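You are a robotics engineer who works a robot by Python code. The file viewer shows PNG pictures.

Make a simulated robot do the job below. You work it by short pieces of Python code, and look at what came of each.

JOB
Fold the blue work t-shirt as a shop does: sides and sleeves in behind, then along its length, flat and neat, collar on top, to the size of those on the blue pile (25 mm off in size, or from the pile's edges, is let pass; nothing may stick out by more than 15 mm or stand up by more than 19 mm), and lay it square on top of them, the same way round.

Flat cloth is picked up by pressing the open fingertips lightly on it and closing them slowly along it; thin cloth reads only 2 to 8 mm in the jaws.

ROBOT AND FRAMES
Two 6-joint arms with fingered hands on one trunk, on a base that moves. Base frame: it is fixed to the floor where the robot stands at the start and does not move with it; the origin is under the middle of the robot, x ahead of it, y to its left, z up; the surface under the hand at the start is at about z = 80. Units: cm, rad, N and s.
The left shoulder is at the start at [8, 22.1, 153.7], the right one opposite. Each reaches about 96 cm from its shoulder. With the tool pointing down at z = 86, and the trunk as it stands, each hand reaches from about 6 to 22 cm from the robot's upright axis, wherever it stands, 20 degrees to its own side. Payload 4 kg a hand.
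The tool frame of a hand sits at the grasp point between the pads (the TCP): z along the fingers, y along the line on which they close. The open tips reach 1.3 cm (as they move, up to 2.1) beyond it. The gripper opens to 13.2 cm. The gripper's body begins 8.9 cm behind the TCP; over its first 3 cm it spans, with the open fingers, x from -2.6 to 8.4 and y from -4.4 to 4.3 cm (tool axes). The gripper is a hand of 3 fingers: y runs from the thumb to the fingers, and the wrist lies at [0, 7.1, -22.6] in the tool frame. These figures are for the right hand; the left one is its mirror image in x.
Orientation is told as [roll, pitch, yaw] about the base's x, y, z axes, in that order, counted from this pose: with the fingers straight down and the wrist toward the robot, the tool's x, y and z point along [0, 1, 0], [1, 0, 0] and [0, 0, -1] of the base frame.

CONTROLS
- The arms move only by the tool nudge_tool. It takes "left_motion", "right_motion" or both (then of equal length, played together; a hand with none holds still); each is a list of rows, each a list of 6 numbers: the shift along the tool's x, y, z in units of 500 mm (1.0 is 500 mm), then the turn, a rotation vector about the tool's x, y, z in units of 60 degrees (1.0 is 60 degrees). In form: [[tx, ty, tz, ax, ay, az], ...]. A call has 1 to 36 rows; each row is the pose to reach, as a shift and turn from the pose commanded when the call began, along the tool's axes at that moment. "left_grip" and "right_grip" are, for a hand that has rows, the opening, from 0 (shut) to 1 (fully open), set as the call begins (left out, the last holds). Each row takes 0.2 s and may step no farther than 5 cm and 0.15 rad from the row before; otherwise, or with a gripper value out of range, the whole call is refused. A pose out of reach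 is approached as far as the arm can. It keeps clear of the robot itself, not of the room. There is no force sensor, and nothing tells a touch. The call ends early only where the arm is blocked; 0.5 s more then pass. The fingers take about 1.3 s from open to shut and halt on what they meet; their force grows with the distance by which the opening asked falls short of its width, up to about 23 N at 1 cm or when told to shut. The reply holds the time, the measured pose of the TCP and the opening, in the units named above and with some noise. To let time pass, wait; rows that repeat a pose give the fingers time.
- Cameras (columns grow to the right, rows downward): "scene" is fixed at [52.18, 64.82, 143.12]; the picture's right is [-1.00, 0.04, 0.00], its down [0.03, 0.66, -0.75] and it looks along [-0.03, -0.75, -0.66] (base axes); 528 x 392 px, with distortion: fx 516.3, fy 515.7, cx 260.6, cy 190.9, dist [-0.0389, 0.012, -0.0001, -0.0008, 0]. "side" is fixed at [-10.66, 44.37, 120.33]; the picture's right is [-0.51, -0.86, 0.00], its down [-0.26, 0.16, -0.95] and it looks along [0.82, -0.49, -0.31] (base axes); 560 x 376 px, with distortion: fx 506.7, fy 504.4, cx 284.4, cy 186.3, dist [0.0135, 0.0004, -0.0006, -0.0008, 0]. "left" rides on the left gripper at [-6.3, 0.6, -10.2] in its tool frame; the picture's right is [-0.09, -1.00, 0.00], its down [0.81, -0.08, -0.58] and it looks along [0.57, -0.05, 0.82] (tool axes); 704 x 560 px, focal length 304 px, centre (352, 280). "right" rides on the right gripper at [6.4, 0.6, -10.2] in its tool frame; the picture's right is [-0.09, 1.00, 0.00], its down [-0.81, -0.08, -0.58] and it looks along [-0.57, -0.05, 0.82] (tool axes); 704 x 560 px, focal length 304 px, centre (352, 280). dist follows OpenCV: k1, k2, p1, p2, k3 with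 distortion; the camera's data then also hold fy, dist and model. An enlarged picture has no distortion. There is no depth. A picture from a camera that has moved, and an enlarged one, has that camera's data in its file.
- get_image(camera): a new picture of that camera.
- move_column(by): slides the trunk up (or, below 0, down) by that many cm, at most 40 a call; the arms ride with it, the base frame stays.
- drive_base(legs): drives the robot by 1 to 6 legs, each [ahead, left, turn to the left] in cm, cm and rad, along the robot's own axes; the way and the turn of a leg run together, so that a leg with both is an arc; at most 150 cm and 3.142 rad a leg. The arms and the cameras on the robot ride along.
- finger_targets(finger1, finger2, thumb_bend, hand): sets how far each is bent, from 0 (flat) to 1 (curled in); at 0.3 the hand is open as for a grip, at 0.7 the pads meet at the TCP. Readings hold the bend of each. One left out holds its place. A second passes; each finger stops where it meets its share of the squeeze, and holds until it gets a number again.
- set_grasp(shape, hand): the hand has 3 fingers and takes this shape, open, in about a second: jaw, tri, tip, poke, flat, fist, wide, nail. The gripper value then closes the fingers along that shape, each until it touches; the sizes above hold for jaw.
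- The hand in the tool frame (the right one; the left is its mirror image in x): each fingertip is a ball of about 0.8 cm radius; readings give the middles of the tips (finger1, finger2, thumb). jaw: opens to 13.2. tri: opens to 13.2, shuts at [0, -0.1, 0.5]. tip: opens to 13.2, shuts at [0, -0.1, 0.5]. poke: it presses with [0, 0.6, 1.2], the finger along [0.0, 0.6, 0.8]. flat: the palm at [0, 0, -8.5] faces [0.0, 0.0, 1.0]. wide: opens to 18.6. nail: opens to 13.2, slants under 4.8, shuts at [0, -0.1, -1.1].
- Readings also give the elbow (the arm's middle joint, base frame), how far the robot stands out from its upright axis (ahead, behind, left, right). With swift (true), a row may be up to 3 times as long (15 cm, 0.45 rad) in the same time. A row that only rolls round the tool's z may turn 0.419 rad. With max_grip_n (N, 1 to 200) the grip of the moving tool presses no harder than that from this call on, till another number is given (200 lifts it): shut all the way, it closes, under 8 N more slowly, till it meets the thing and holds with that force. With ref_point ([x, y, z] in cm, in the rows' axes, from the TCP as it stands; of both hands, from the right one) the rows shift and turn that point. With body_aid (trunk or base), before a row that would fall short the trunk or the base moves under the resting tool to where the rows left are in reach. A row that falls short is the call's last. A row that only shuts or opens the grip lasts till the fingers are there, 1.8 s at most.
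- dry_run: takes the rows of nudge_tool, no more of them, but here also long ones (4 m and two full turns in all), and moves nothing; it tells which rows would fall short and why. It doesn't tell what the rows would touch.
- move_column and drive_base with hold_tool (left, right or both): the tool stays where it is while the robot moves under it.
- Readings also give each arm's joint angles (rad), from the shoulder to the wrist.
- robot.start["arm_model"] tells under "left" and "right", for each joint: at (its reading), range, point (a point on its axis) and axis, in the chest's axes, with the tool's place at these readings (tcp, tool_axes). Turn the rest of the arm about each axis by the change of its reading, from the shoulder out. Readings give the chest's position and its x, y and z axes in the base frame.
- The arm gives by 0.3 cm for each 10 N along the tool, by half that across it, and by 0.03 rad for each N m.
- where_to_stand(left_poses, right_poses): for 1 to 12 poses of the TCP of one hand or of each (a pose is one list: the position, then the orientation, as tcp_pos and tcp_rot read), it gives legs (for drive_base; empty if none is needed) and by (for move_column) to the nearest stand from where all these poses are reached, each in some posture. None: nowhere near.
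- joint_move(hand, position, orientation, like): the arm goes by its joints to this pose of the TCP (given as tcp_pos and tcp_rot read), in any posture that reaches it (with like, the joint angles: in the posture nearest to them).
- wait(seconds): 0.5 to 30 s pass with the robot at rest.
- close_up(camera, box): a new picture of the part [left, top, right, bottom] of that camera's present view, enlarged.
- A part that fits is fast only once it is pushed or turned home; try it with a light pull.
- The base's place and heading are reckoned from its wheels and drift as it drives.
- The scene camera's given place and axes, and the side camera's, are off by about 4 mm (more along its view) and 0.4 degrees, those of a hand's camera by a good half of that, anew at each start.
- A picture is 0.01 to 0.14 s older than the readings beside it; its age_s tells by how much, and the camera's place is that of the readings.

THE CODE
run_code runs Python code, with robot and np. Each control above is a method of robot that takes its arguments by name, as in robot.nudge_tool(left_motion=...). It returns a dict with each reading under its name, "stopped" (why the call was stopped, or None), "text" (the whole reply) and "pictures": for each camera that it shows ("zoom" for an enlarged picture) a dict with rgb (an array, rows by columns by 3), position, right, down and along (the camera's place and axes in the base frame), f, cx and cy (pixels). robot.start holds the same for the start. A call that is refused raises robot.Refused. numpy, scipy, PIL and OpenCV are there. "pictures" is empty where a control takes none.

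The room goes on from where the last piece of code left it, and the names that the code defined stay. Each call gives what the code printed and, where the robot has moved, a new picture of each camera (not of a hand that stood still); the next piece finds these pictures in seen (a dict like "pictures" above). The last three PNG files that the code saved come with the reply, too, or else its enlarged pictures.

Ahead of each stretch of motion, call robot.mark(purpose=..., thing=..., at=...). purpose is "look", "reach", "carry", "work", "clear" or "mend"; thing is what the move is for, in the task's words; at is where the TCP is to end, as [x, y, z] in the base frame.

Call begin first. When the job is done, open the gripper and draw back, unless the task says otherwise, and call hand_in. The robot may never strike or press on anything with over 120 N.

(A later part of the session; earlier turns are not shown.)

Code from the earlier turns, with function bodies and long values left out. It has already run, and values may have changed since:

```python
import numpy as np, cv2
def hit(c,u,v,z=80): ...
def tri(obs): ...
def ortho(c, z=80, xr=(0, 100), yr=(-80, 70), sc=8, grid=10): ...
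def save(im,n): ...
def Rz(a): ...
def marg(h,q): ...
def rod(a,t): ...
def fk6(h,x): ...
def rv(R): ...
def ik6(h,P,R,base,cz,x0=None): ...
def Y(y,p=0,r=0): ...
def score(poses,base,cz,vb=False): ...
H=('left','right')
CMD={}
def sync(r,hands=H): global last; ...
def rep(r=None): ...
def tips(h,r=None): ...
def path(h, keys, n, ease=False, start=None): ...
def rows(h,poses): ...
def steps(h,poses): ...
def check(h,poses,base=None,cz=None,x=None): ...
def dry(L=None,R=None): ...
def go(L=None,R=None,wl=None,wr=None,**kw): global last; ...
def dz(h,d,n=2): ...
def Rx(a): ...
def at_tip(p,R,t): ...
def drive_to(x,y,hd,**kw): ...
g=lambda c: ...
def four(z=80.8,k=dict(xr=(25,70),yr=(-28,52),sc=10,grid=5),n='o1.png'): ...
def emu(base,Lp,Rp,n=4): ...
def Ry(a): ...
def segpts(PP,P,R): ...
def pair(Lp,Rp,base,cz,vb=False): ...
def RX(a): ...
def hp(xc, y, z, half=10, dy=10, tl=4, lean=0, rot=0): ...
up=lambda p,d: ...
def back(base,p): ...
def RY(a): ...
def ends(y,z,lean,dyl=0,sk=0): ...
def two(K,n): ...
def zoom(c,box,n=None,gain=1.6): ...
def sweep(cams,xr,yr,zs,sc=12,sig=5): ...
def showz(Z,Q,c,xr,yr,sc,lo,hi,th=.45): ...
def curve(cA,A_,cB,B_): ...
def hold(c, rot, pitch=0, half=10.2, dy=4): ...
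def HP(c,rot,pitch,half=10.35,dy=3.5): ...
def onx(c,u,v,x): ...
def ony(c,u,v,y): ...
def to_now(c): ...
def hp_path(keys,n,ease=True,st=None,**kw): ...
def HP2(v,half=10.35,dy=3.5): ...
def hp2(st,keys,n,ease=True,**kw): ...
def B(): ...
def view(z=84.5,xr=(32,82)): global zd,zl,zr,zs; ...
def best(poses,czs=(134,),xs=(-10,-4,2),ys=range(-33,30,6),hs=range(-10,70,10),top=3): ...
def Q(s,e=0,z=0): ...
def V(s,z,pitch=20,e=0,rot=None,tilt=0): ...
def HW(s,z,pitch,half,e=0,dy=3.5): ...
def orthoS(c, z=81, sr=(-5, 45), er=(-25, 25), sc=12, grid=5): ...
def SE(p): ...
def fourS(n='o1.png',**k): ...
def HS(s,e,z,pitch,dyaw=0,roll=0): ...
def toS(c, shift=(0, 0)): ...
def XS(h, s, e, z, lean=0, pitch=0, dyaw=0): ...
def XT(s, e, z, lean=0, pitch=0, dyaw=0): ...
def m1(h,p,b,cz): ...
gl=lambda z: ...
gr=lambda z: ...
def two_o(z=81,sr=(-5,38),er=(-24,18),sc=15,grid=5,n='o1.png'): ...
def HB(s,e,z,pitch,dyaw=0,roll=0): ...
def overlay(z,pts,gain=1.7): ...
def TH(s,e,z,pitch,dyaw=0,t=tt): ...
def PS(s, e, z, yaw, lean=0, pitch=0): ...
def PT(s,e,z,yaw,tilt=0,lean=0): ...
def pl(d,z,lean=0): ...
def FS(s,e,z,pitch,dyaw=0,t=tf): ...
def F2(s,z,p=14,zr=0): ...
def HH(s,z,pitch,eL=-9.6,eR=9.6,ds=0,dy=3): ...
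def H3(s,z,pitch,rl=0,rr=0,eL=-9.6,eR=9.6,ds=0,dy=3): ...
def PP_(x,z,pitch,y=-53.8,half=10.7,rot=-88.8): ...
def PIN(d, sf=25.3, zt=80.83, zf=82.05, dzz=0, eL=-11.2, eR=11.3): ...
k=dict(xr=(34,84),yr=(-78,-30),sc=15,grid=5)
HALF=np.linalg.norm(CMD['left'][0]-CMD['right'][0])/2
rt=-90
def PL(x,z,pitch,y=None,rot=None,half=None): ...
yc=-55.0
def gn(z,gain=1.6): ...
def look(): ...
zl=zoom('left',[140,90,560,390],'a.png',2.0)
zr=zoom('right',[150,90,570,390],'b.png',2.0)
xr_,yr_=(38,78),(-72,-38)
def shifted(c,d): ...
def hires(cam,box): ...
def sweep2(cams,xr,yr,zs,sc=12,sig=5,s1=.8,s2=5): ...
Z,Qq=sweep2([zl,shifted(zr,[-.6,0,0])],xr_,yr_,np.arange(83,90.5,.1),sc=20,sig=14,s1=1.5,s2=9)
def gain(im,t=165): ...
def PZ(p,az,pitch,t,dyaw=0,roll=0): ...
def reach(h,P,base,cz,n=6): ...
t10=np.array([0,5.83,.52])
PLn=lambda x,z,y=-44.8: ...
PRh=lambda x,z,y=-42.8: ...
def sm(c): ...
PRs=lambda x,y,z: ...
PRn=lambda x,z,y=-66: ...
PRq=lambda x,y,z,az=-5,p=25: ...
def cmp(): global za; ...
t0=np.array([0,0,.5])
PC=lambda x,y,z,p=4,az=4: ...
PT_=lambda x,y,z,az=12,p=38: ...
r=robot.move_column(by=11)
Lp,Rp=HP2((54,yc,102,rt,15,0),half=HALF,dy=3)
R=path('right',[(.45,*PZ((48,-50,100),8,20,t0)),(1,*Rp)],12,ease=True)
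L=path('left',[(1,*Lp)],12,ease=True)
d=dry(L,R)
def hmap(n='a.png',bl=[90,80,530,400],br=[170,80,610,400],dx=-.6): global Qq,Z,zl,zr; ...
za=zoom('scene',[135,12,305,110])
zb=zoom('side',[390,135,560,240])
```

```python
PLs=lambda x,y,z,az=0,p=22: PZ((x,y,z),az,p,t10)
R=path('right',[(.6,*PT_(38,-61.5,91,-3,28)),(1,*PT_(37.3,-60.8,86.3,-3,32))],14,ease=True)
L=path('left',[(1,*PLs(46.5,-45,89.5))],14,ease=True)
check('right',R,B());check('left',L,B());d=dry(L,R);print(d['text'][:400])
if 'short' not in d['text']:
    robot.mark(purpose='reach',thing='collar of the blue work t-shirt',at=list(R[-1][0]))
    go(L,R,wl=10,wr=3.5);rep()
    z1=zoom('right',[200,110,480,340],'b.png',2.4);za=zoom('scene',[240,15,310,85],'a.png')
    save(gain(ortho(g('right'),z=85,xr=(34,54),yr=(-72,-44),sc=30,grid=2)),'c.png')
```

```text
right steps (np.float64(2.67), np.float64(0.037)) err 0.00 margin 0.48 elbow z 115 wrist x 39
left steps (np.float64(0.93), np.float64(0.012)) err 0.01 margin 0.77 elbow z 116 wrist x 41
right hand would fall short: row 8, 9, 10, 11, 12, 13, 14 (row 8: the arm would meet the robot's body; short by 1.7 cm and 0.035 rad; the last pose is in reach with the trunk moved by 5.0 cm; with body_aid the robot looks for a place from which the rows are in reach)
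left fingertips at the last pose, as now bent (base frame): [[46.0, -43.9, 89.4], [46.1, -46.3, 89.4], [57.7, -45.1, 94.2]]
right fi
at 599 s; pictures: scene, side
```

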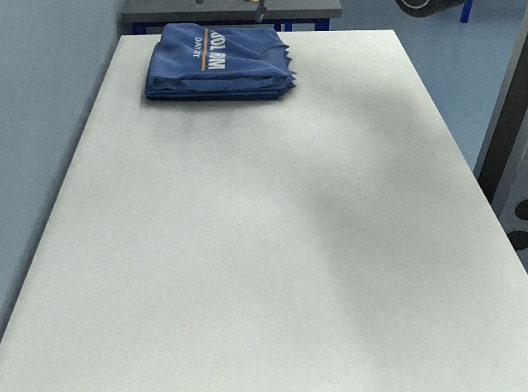

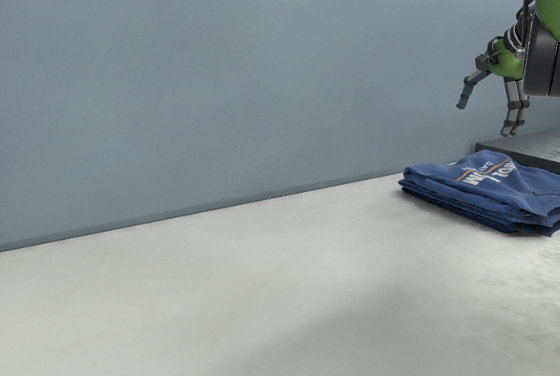

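```python
for az,p in [(-3,22),(-20,28),(-30,32),(15,25),(-3,15)]:
    R=path('right',[(.4,*PT_(41,-61.5,91,az,p-4)),(.6,*PT_(37.8,-60.8,85.5,az,p)),(.8,*PT_(40,-60.5,87.5,az,p)),(1,*PT_(38.5,-63.5,87,az,p))],14)
    d=dry(R=R);print(az,p,d['text'][:150].replace('\n',' | '))
for az,p in [(-20,32),(-5,32)]:
    L=path('left',[(.4,*PT_(41,-59,91,az,p-4)),(.6,*PT_(37.8,-60.8,85.5,az,p)),(.8,*PT_(40,-60.5,87.5,az,p)),(1,*PT_(38.5,-63.5,87,az,p))],14)
    check('left',L,B())
```

```text
-3 22 every row is in reach | right fingertips at the last pose, as now bent (base frame): [[35.1, -64.5, 85.5], [35.2, -62.1, 85.5], [46.8, -63.9, 90.5]]
-20 28 every row is in reach | right fingertips at the last pose, as now bent (base frame): [[35.1, -63.5, 85.2], [35.9, -61.2, 85.2], [45.9, -66.2, 91.3]]
-30 32 right hand would fall short: row 3, 4, 5, 6, 7, 8, 9, 10, 11, 12, 13, 14 (row 3: joint 6 at its end (1 is at the shoulder); short by 1.4 cm and 0.07 r
15 25 every row is in reach | right fingertips at the last pose, as now bent (base frame): [[35.6, -65.5, 85.3], [35.0, -63.2, 85.3], [46.3, -61.4, 90.9]]
-3 15 every row is in reach | right fingertips at the last pose, as now bent (base frame): [[34.9, -64.5, 85.9], [35.0, -62.1, 85.9], [47.2, -64.0, 89.4]]
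left steps (np.float64(5.05), np.float64(0.098)) err 0.01 margin 0.07 elbow z 117 wrist x 38
left steps (np.float64(4.91), np.float64(0.05)) err 23.44 margin -0.05 elbow z 117 wrist x 38
at 599 s; pictures: scene, side
```

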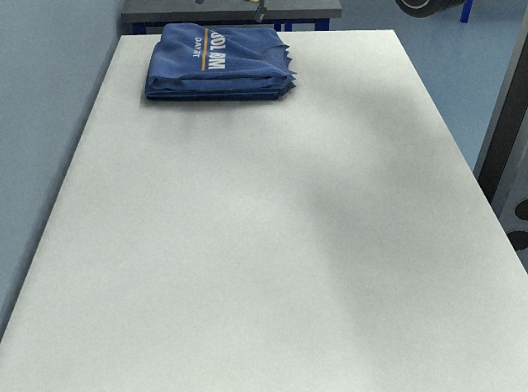

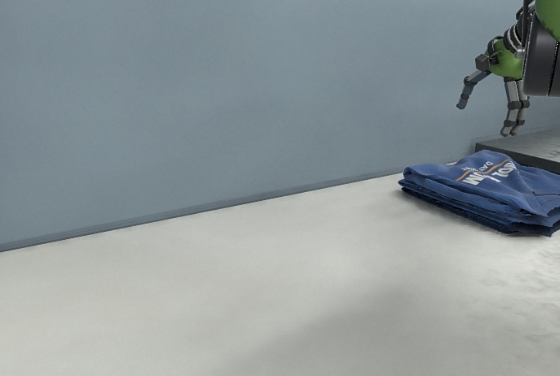

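```python
AZ,PP_=8,24
R=path('right',[(.6,*PT_(39,-61.5,91,AZ,20)),(1,*PT_(37.5,-60.8,86.0,AZ,PP_))],14,ease=True)
L=path('left',[(1,*PLs(46.5,-45,89.5))],14,ease=True)
check('right',R,B());d=dry(L,R);print(d['text'][:100])
if 'short' not in d['text']:
    robot.mark(purpose='reach',thing='collar of the blue work t-shirt',at=list(R[-1][0]))
    go(L,R,wl=10,wr=3.5);rep()
    z1=zoom('right',[200,110,480,340],'b.png',2.4);za=zoom('scene',[240,15,310,85],'a.png')
    save(gain(ortho(g('right'),z=85,xr=(34,54),yr=(-72,-44),sc=30,grid=2)),'c.png')
```

```text
right steps (np.float64(2.49), np.float64(0.019)) err 0.00 margin 0.49 elbow z 115 wrist x 40
every row is in reach
left fingertips at the last pose, as now bent (base frame): [[46.0, -43.9, 89.
t 602.4 stopped None base [2.82, -24.57, -0.22] chest [3.08, -24.92, 152.52]
left [51.63, -45.14, 92.19] [  0.1  22.  179.9] cmd [ 51.71 -45.    92.17] w 9.94 tips [[-1.25, 5.81, 0.55], [1.26, 5.75, 0.52], [0.05, -5.9, 0.39]] q [-0.87  0.2   1.3  -1.06 -1.11 -1.75]
right [39.63, -60.51, 87.55] [   0.    24.1 -172.1] cmd [ 39.61 -60.5   87.53] w 3.48 tips [[1.17, 2.6, 0.49], [-1.23, 2.53, 0.6], [-0.01, -2.52, 0.38]] q [ 0.46 -0.36  1.72  1.14 -0.8   1.72]
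at 602 s; pictures: scene, right, left, side, b.png, a.png, c.png
```

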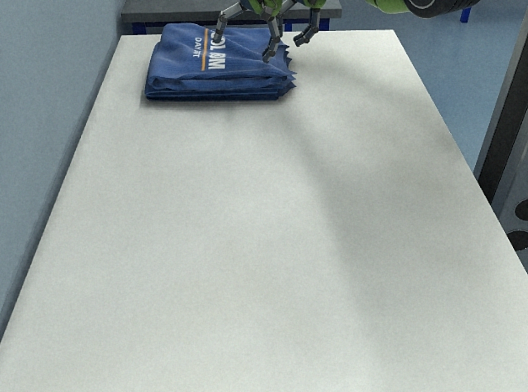

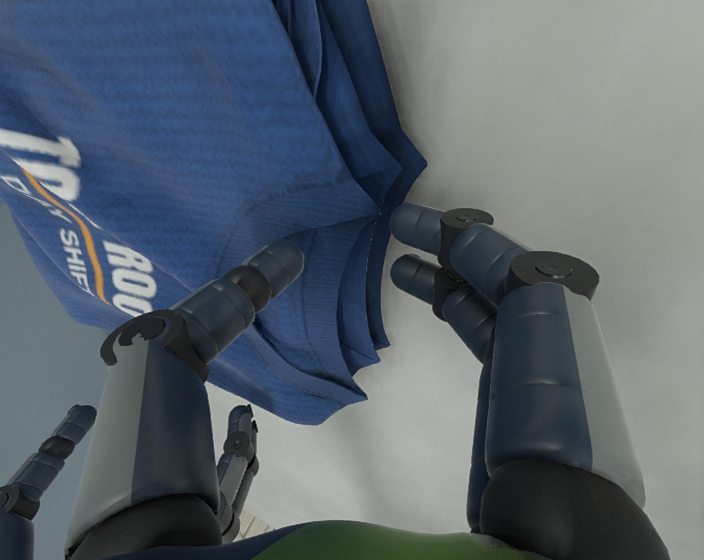

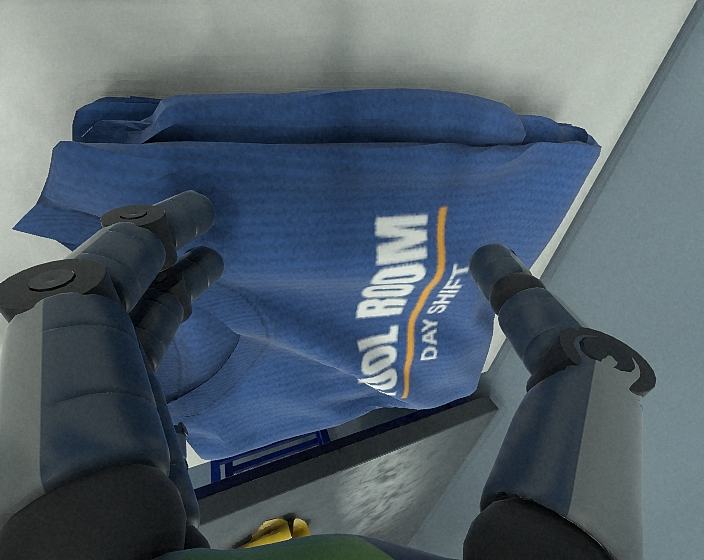

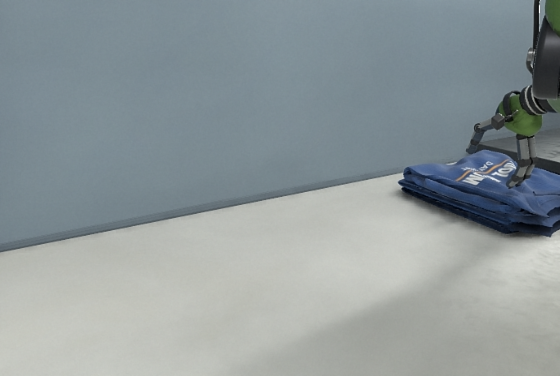

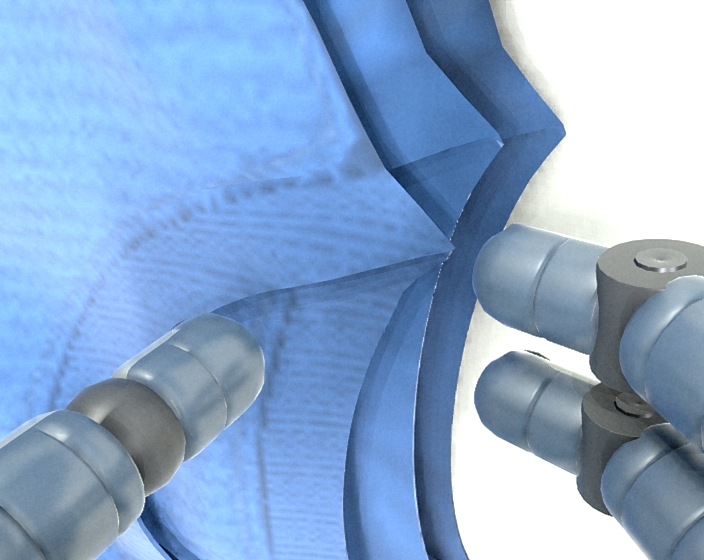

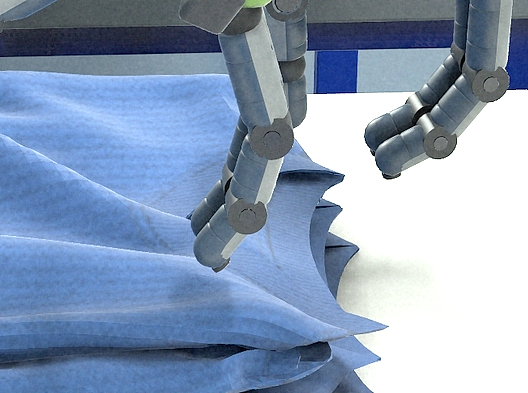

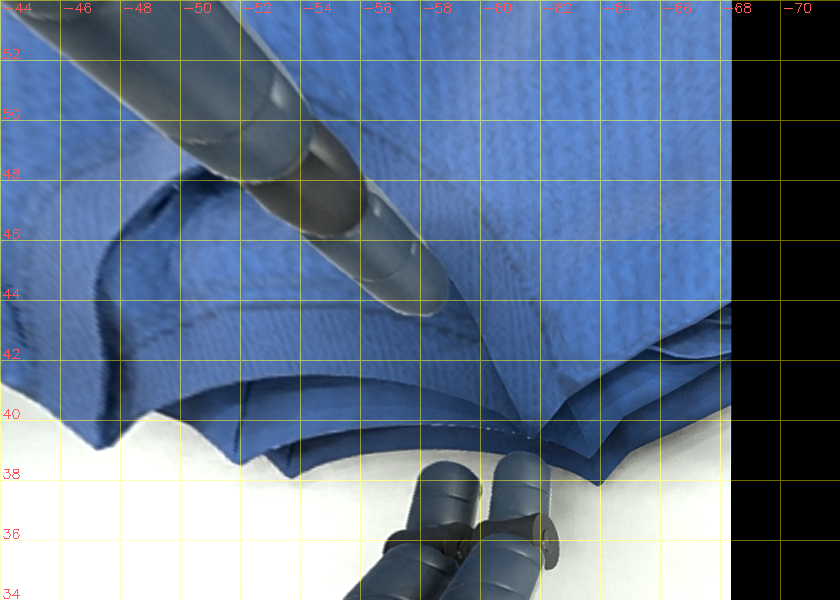

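```python
pp=hit(z1,503,146,82.9);off=pp-hit(za,342,208,82.9);print(pp.round(1),off.round(1))
p,e=tri([(z1,453,250),(shifted(za,off),345,177)]);print('right tip',p.round(1),e)
print(tips('right').round(1))
```

```text
[ 39.2 -62.9  82.9] [-0.7 -3.9  0. ]
right tip [ 39.3 -61.7  85. ] [0.036191800909187735, 0.03619180090919817]
[[ 37.6 -62.   86. ]
 [ 37.4 -59.6  86. ]
 [ 42.1 -60.2  88.2]]
at 602 s; pictures: none, as the robot has not moved
```

```python
za=zoom('scene',[130,10,300,110]);A0=gn(za)
R=path('right',[(.5,*PT_(37.6,-61.7,84.05,AZ,PP_)),(1,*PT_(39.0,-61.8,84.0,AZ,PP_))],6)
L=path('left',[(1,*PLs(46.5,-45,85.6))],6,ease=True)
robot.mark(purpose='reach',thing='collar of the blue work t-shirt',at=list(R[-1][0]))
go(L,R)
robot.mark(purpose='work',thing='collar of the blue work t-shirt',at=list(R[-1][0]))
go(R=[R[-1]],wr=0,max_grip_n=9);rep()
for h in H: print(tips(h).round(2))
z1=zoom('right',[200,110,480,340],'b.png',2.4);za=zoom('scene',[240,15,310,85],'a.png')
```

```text
t 606.2 stopped None base [2.82, -24.57, -0.22] chest [3.03, -24.92, 152.52]
left [51.6, -45.13, 88.36] [  0.1  21.8 179.7] cmd [ 51.71 -45.    88.27] w 9.99 tips [[-1.25, 5.81, 0.55], [1.15, 5.85, 0.49], [0.05, -5.9, 0.39]] q [-0.87  0.23  1.15 -1.11 -1.05 -1.63]
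right [41.07, -61.51, 85.51] [  -0.1   24.  -172.2] cmd [ 41.11 -61.5   85.53] w 1.28 tips [[1.27, 2.4, 0.54], [-1.18, 2.15, 0.41], [-0.05, 0.03, 0.26]] q [ 0.45 -0.29  1.61  1.18 -0.78  1.67]
[[ 46.42 -43.85  85.69]
 [ 46.34 -46.25  85.74]
 [ 57.22 -45.21  90.19]]
[[ 39.29 -63.04  84.04]
 [ 39.13 -60.59  84.26]
 [ 41.14 -61.45  85.26]]
at 606 s; pictures: scene, right, left, side, b.png, a.png
```

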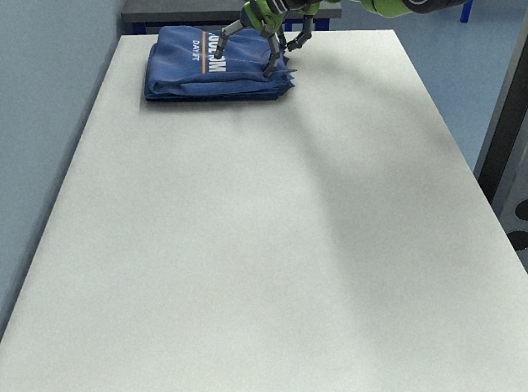

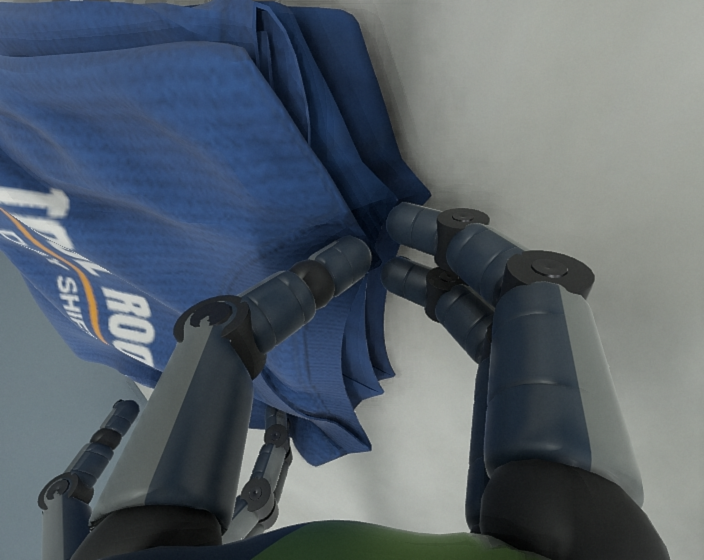

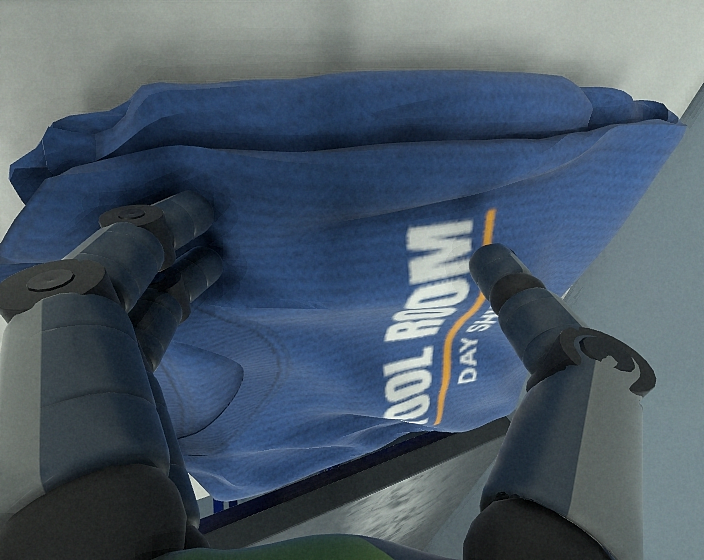

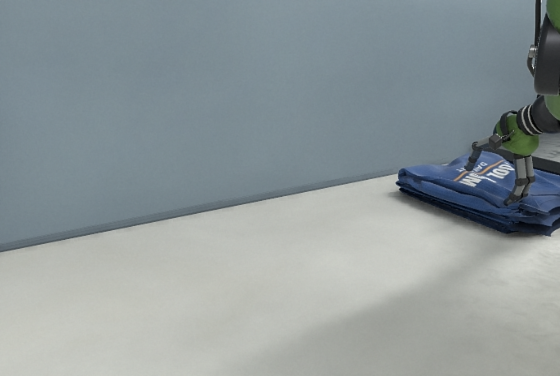

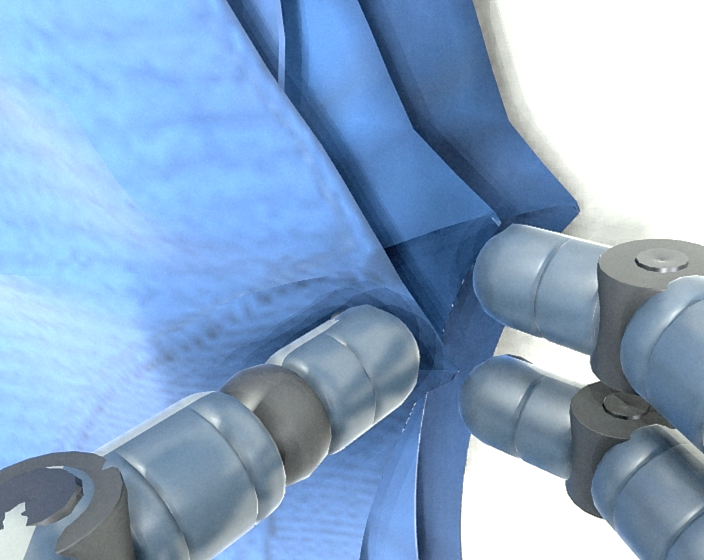

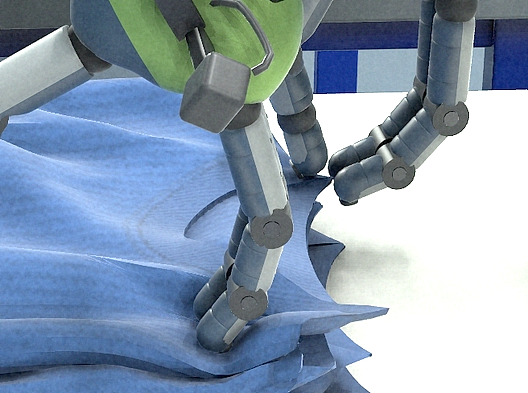

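```python
cmp();look()
za=zoom('scene',[260,35,310,105],'c.png')
```

```text
at 608 s; pictures: b.png, a.png, c.png
```

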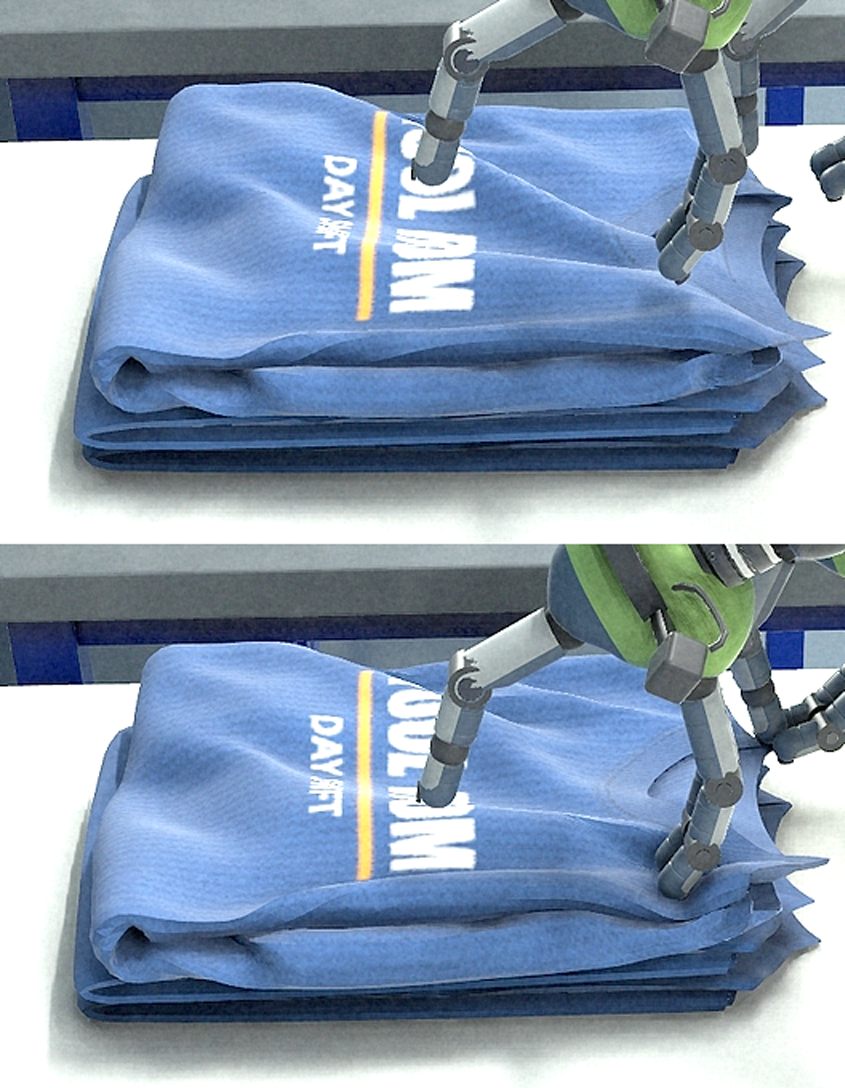

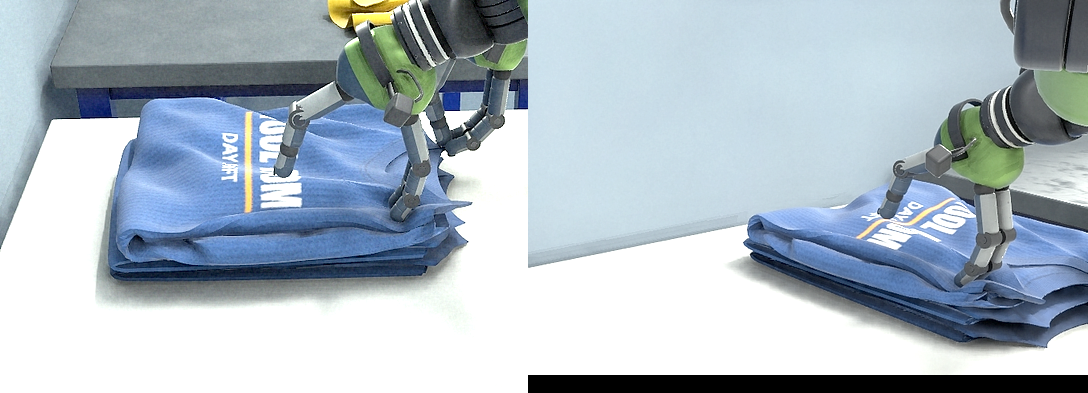

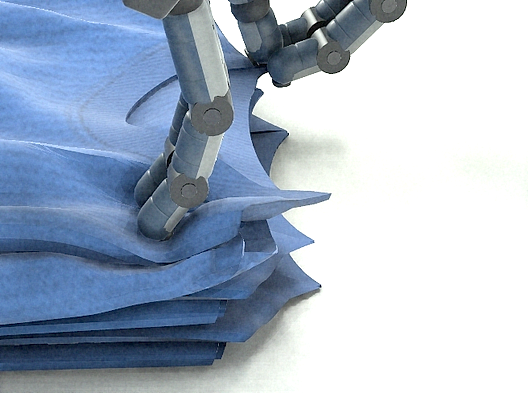

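```python
robot.mark(purpose='mend',thing='collar of the blue work t-shirt',at=list(PT_(39.8,-61.5,84.55,AZ,PP_)[0]))
R=[PT_(38.8,-61.8,84.4,AZ,PP_),PT_(38.8,-61.7,84.6,AZ,PP_),PT_(38.8,-61.6,84.6,AZ,PP_)]
go(R=R,wr=3.5);rep()
for h in H: print(tips(h).round(2))
z1=zoom('right',[200,110,480,340],'b.png',2.4);za=zoom('scene',[260,35,310,105],'a.png')
```

```text
t 609.3 stopped None base [2.82, -24.57, -0.22] chest [3.08, -24.91, 152.52]
left [51.64, -45.11, 88.35] [  0.1  21.8 179.8] cmd [ 51.71 -45.    88.27] w 9.9 tips [[-1.25, 5.81, 0.55], [1.24, 5.77, 0.5], [0.05, -5.9, 0.39]] q [-0.87  0.23  1.15 -1.11 -1.05 -1.63]
right [40.91, -61.34, 86.12] [   0.    24.1 -172.1] cmd [ 40.91 -61.3   86.13] w 3.39 tips [[1.27, 2.4, 0.54], [-1.23, 2.51, 0.54], [0.07, -2.55, 0.38]] q [ 0.45 -0.3   1.64  1.17 -0.79  1.69]
[[ 46.45 -43.84  85.68]
 [ 46.46 -46.33  85.75]
 [ 57.26 -45.18  90.18]]
[[ 39.13 -62.87  84.65]
 [ 38.69 -60.41  84.6 ]
 [ 43.38 -61.07  86.82]]
at 609 s; pictures: scene, right, side, b.png, a.png
```

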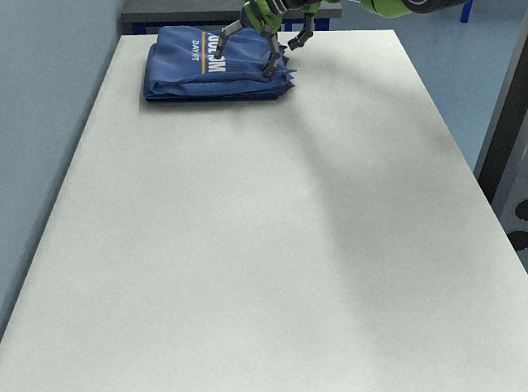

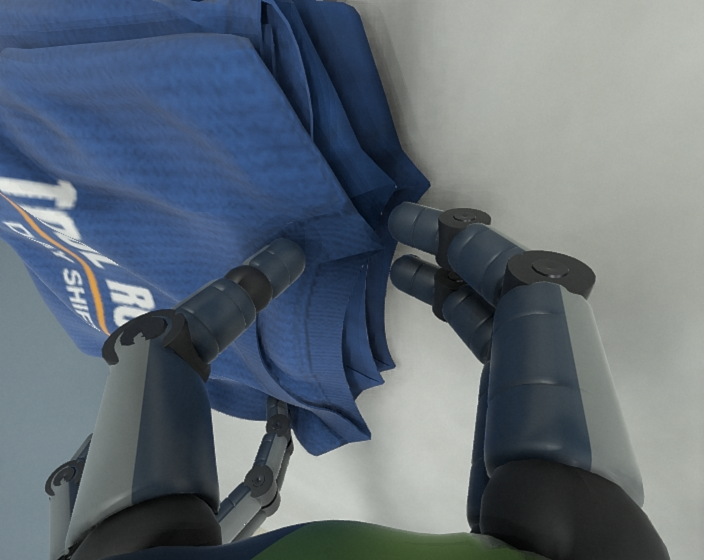

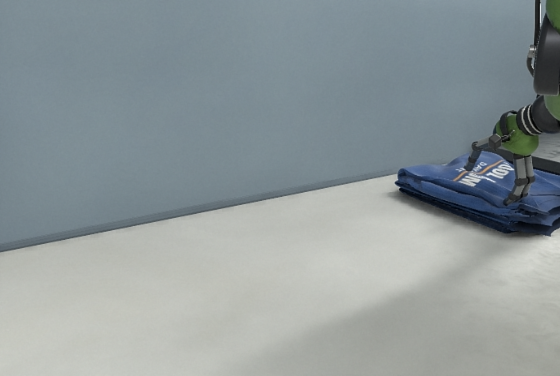

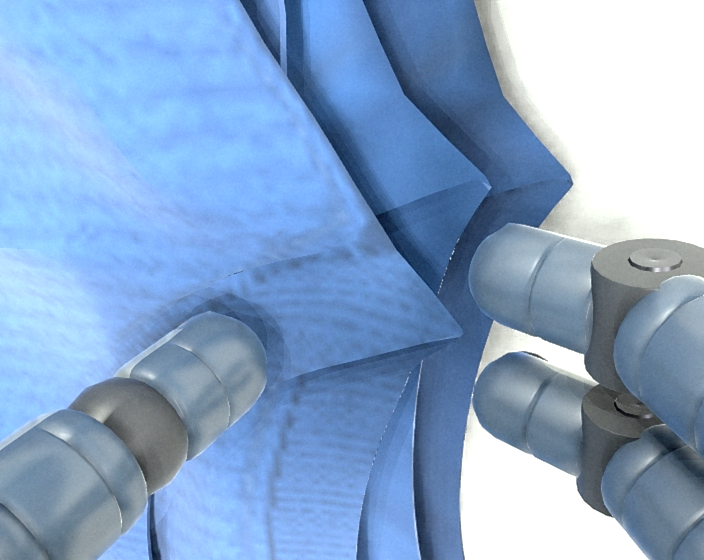

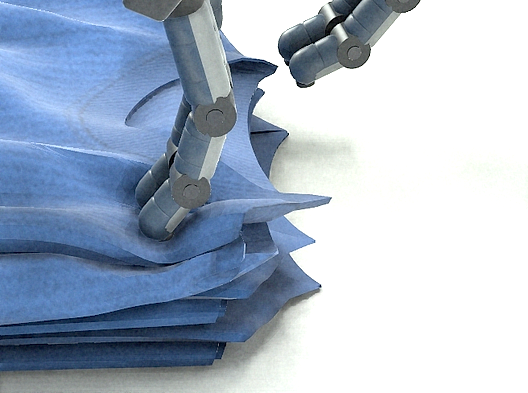

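```python
za=zoom('scene',[130,10,300,110]);A0=gn(za)
R=path('right',[(.3,*PT_(39.4,-61.6,86.3,AZ,PP_)),(.65,*PT_(41.9,-61.5,86.2,AZ,PP_)),(1,*PT_(42.0,-61.5,84.6,AZ,PP_))],8)
robot.mark(purpose='work',thing='collar of the blue work t-shirt',at=list(PT_(41.0,-63.7,84.55,AZ,PP_)[0]))
go(R=R);print(tips('right').round(2))
z1=zoom('right',[200,110,480,340],'a.png',2.4)
R=path('right',[(1,*PT_(41.0,-63.7,84.55,AZ,PP_))],7,ease=True)
go(R=R);rep();print(tips('right').round(2))
z1=zoom('right',[200,110,480,340],'c.png',2.4);cmp()
```

```text
[[ 42.38 -62.71  84.97]
 [ 41.85 -60.29  84.93]
 [ 46.56 -60.93  87.07]]
t 613.5 stopped None base [2.82, -24.57, -0.22] chest [3.06, -24.82, 152.53]
left [51.63, -45.07, 88.36] [  0.2  21.8 179.9] cmd [ 51.71 -45.    88.27] w 9.92 tips [[-1.25, 5.81, 0.55], [1.24, 5.77, 0.5], [0.05, -5.9, 0.39]] q [-0.87  0.23  1.15 -1.11 -1.05 -1.62]
right [43.27, -63.25, 86.4] [  -0.2   24.2 -172.3] cmd [ 43.11 -63.4   86.08] w 3.5 tips [[1.21, 2.58, 0.49], [-1.21, 2.48, 0.49], [0.07, -2.55, 0.38]] q [ 0.46 -0.23  1.58  1.15 -0.8   1.71]
[[ 41.3  -64.74  84.89]
 [ 41.06 -62.33  84.94]
 [ 45.74 -62.99  87.1 ]]
at 613 s; pictures: scene, right, side, a.png, c.png, b.png
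```

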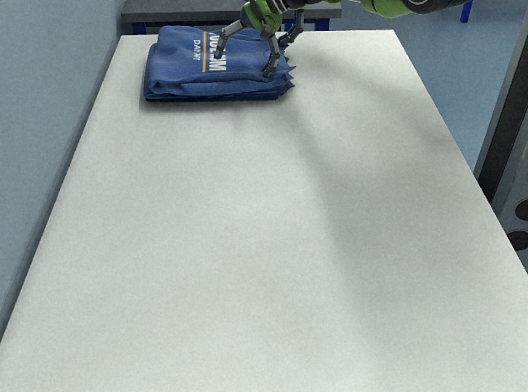

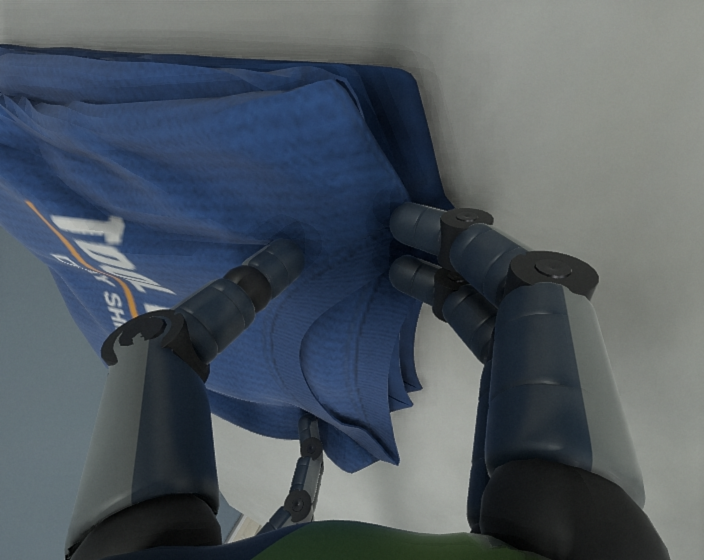

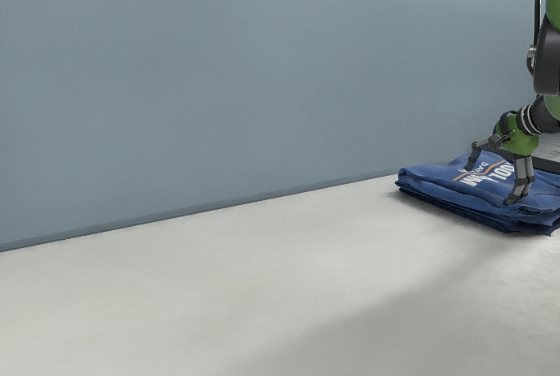

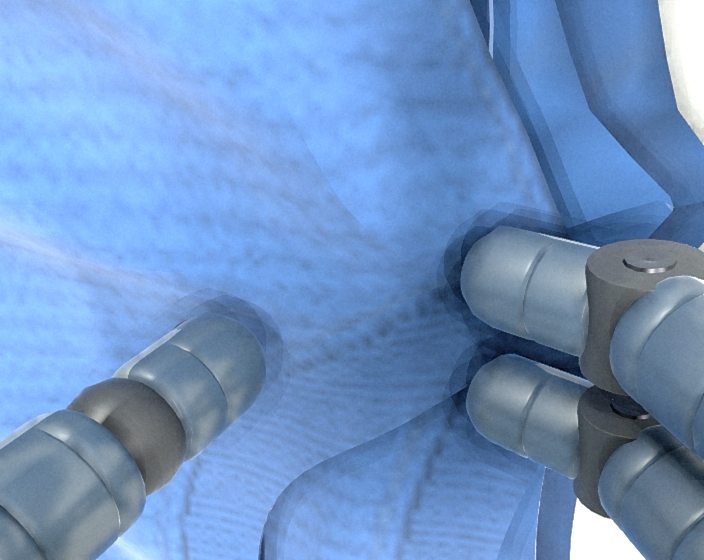

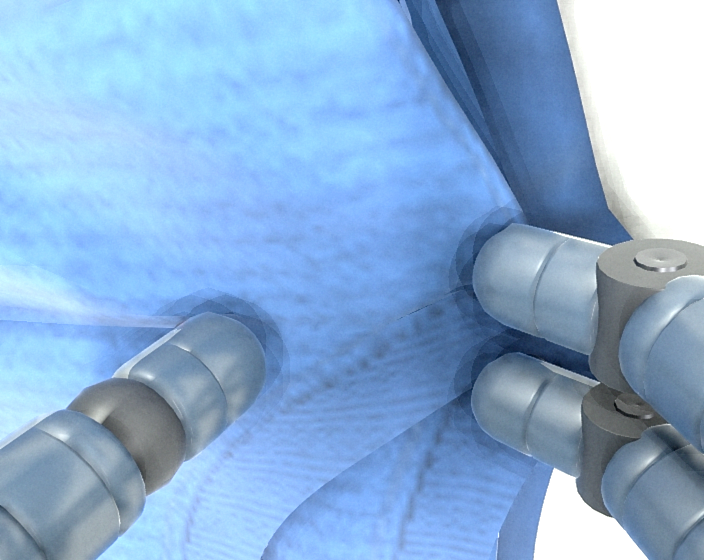

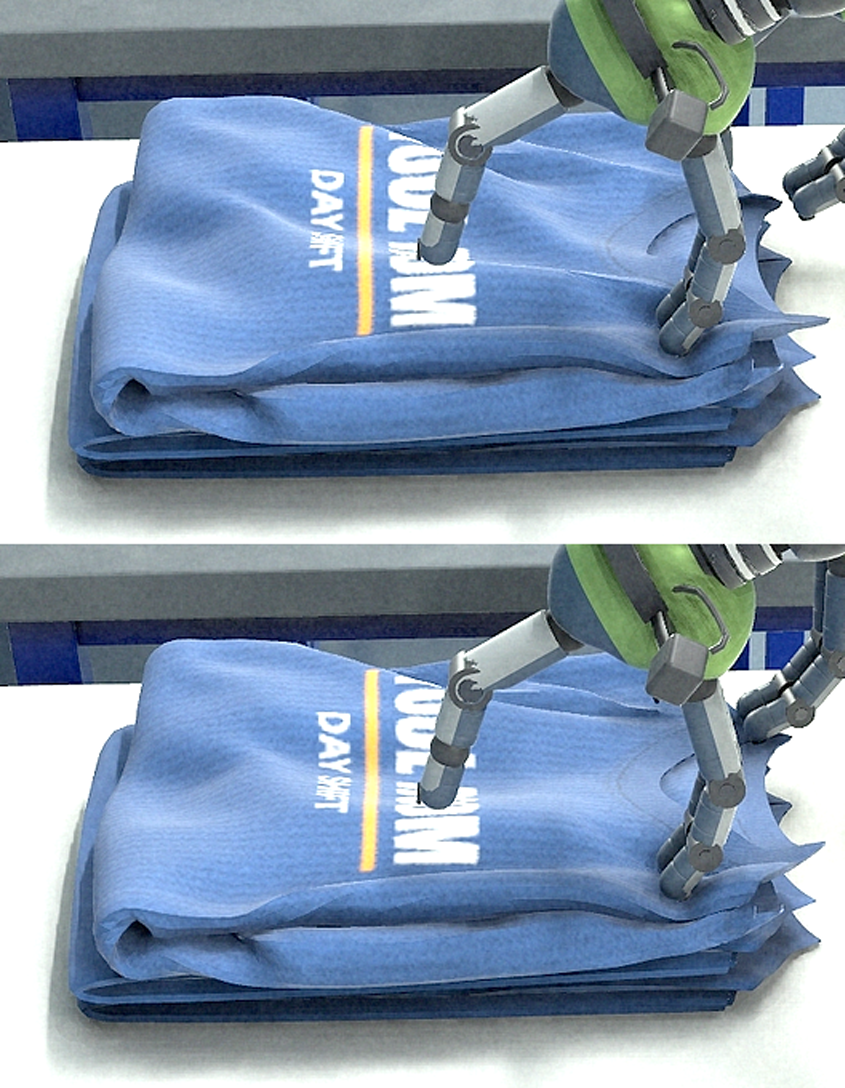

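```python
Lp,Rp=HP2((57,yc+.5,102,rt,12,0),half=HALF,dy=3)
L=path('left',[(.3,CMD['left'][0]+[0,0,4.5],CMD['left'][1]),(1,*Lp)],11,ease=True);R=path('right',[(.3,CMD['right'][0]+[.5,0,4.5],CMD['right'][1]),(1,*Rp)],11,ease=True)
check('left',L,B());check('right',R,B())
robot.mark(purpose='reach',thing='blue work t-shirt',at=[57,-54.5,102])
go(L[:4],R[:4]);go(L[4:],R[4:],wl=13.2,wr=13.2);rep()
hmap(bl=[60,70,500,400],br=[200,70,640,400])
save(np.hstack([gain(ortho(zl,z=86,**k),140),gain(ortho(shifted(zr,[-.6,0,0]),z=86,**k),140)]),'b.png')
za=zoom('scene',[135,12,305,110]);zb=zoom('side',[390,135,560,240]);save(np.hstack([gn(za)[:375],gn(zb)[:375]]),'c.png')
```

```text
left steps (np.float64(1.77), np.float64(0.035)) err 0.00 margin 0.74 elbow z 116 wrist x 45
right steps (np.float64(3.02), np.float64(0.043)) err 0.01 margin 0.39 elbow z 115 wrist x 45
t 616.9 stopped None base [2.82, -24.57, -0.22] chest [3.24, -24.98, 152.52]
left [56.98, -43.24, 102.03] [ -0.6  11.9 176.8] cmd [ 57.   -43.12 102.  ] w 13.16 tips [[-1.26, 7.42, 0.47], [1.24, 7.39, 0.48], [0.06, -7.52, 0.41]] q [-0.69  0.28  1.55 -0.69 -1.23 -2.27]
right [56.95, -65.92, 102.01] [   0.4   12.2 -176.8] cmd [ 57.   -65.88 102.  ] w 13.18 tips [[1.26, 7.4, 0.51], [-1.2, 7.37, 0.52], [0.03, -7.48, 0.4]] q [ 0.22  0.15  1.73  0.43 -1.07  2.6 ]
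at 617 s; pictures: scene, right, left, side, a.png, b.png, c.png
```

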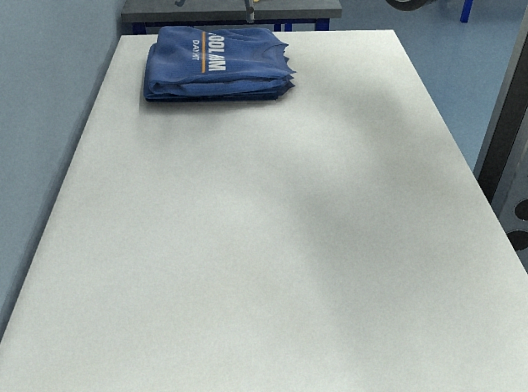

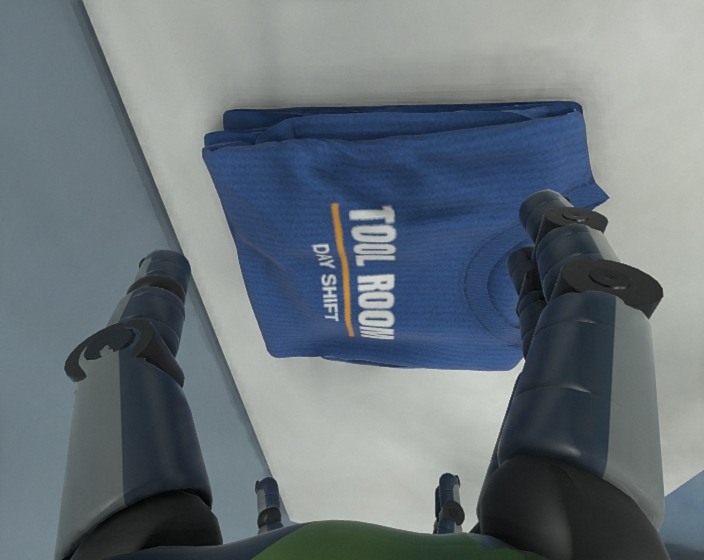

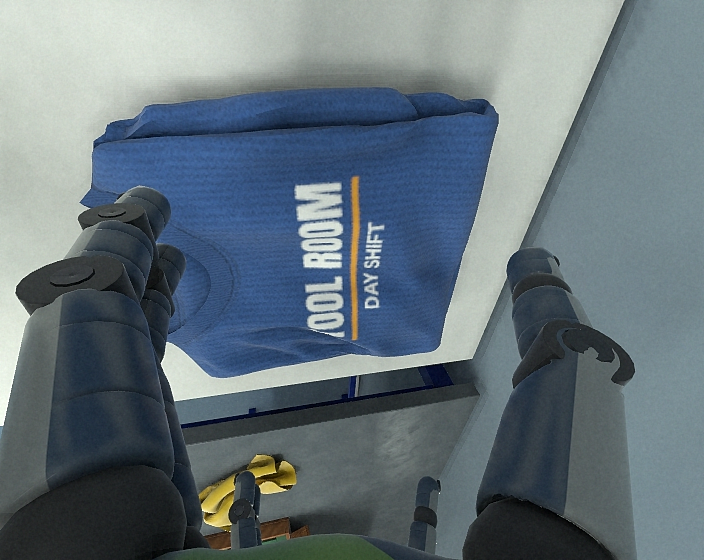

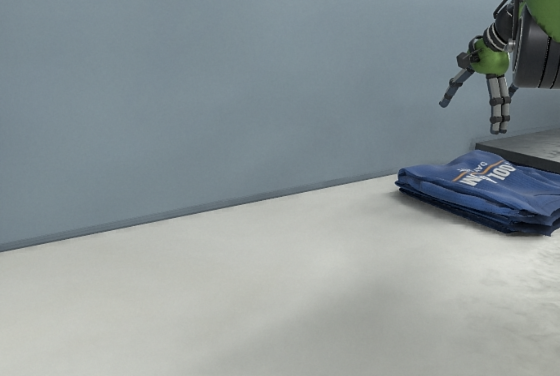

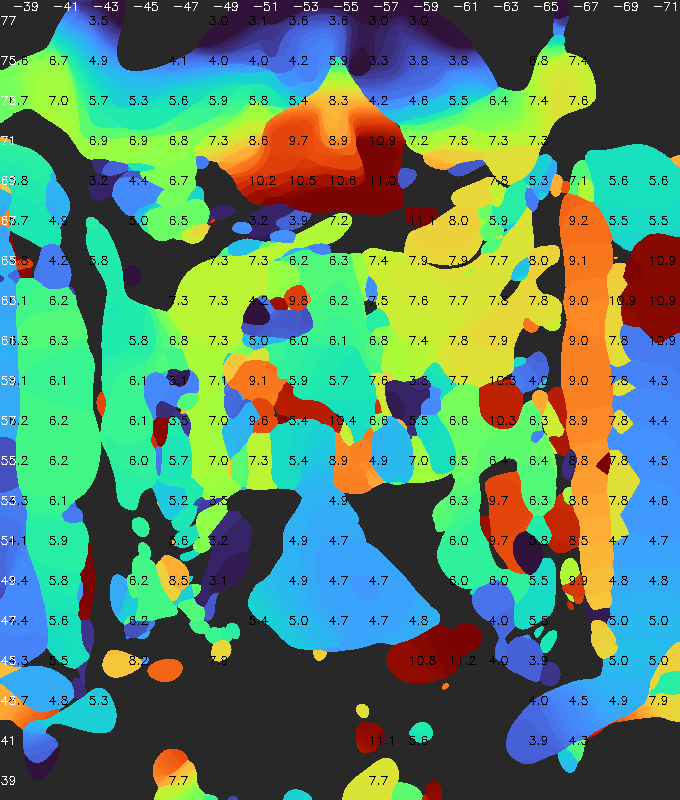

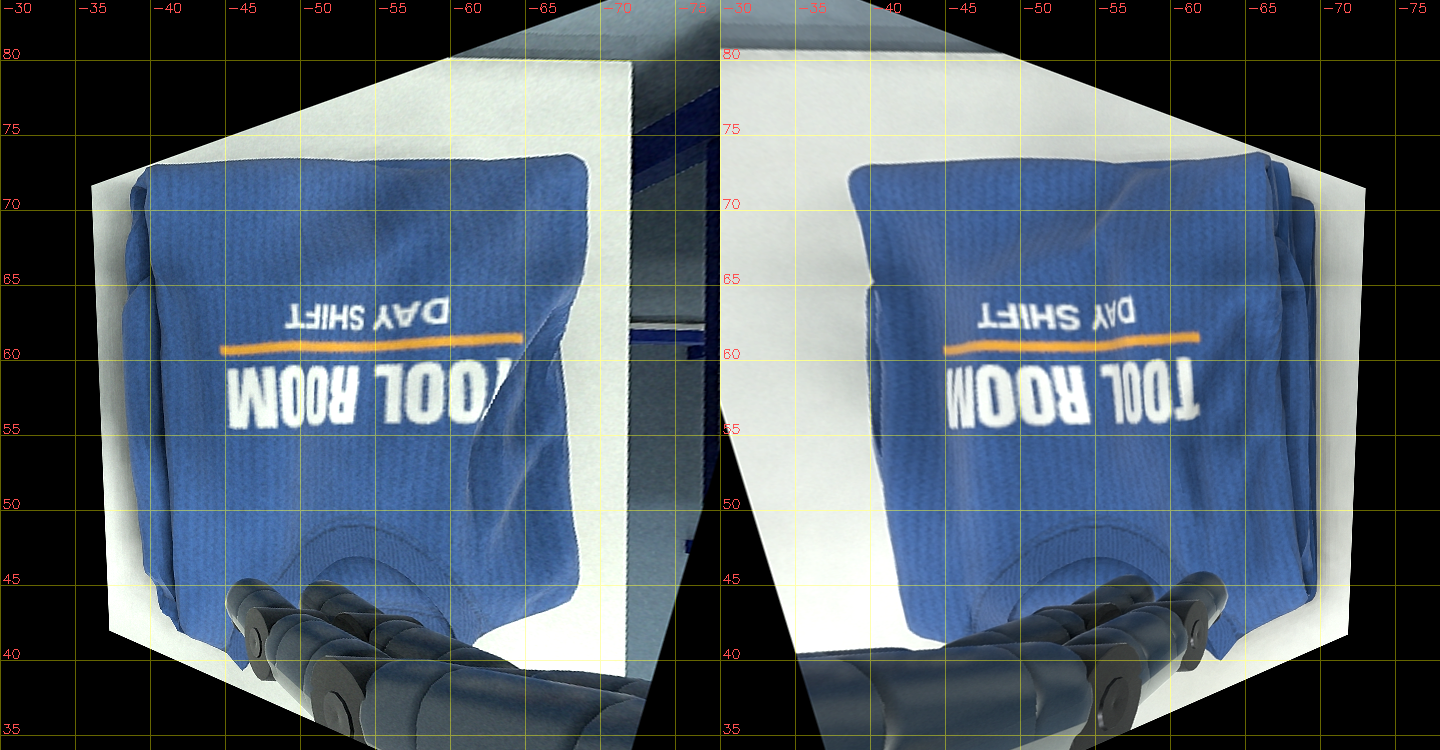

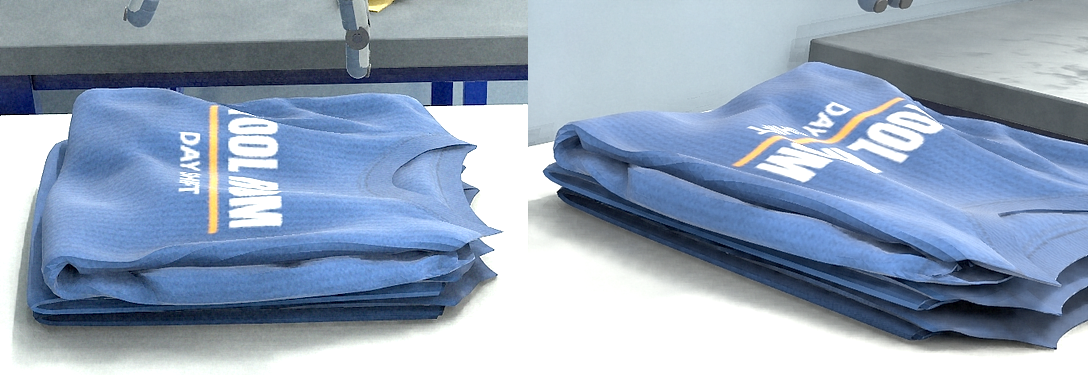

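```python
for rl in [-35,35]:
    P=PZ((62,-75,90),0,15,t0,roll=rl);print(rl,P[1][:,2].round(2),(P[0]+P[1]@[6.4,.6,-10.2]).round(1),(P[0]+P[1]@[0,7.1,-22.6]).round(1))
for cz in [146,141]:
  print(cz,[reach('right',PZ((x,-75,89),0,p,t0,roll=rl),B(),cz) for x,p,rl in [(62,15,35),(62,15,-35),(66,25,35),(66,25,-35)]])
print(hit(g('right'),352,20,80).round(1))
save(gain(ortho(g('left'),z=80,xr=(20,95),yr=(-110,-30),sc=8,grid=5),120),'a.png')
```

```text
-35 [ 0.21 -0.57 -0.79] [ 58.2 -74.1 101.9] [ 50.2 -61.8 106.4]
35 [ 0.21  0.57 -0.79] [ 60.1 -86.4  94.8] [ 50.2 -88.2 106.4]
146 [(0.0, 0.08), (0.0, 0.03), (5.0, -0.05), (11.6, 0.0)]
141 [(0.0, 0.48), (0.0, 0.14), (0.0, 0.23), (2.8, 0.0)]
[ 61.3 -75.2  80. ]
at 617 s; pictures: a.png
```

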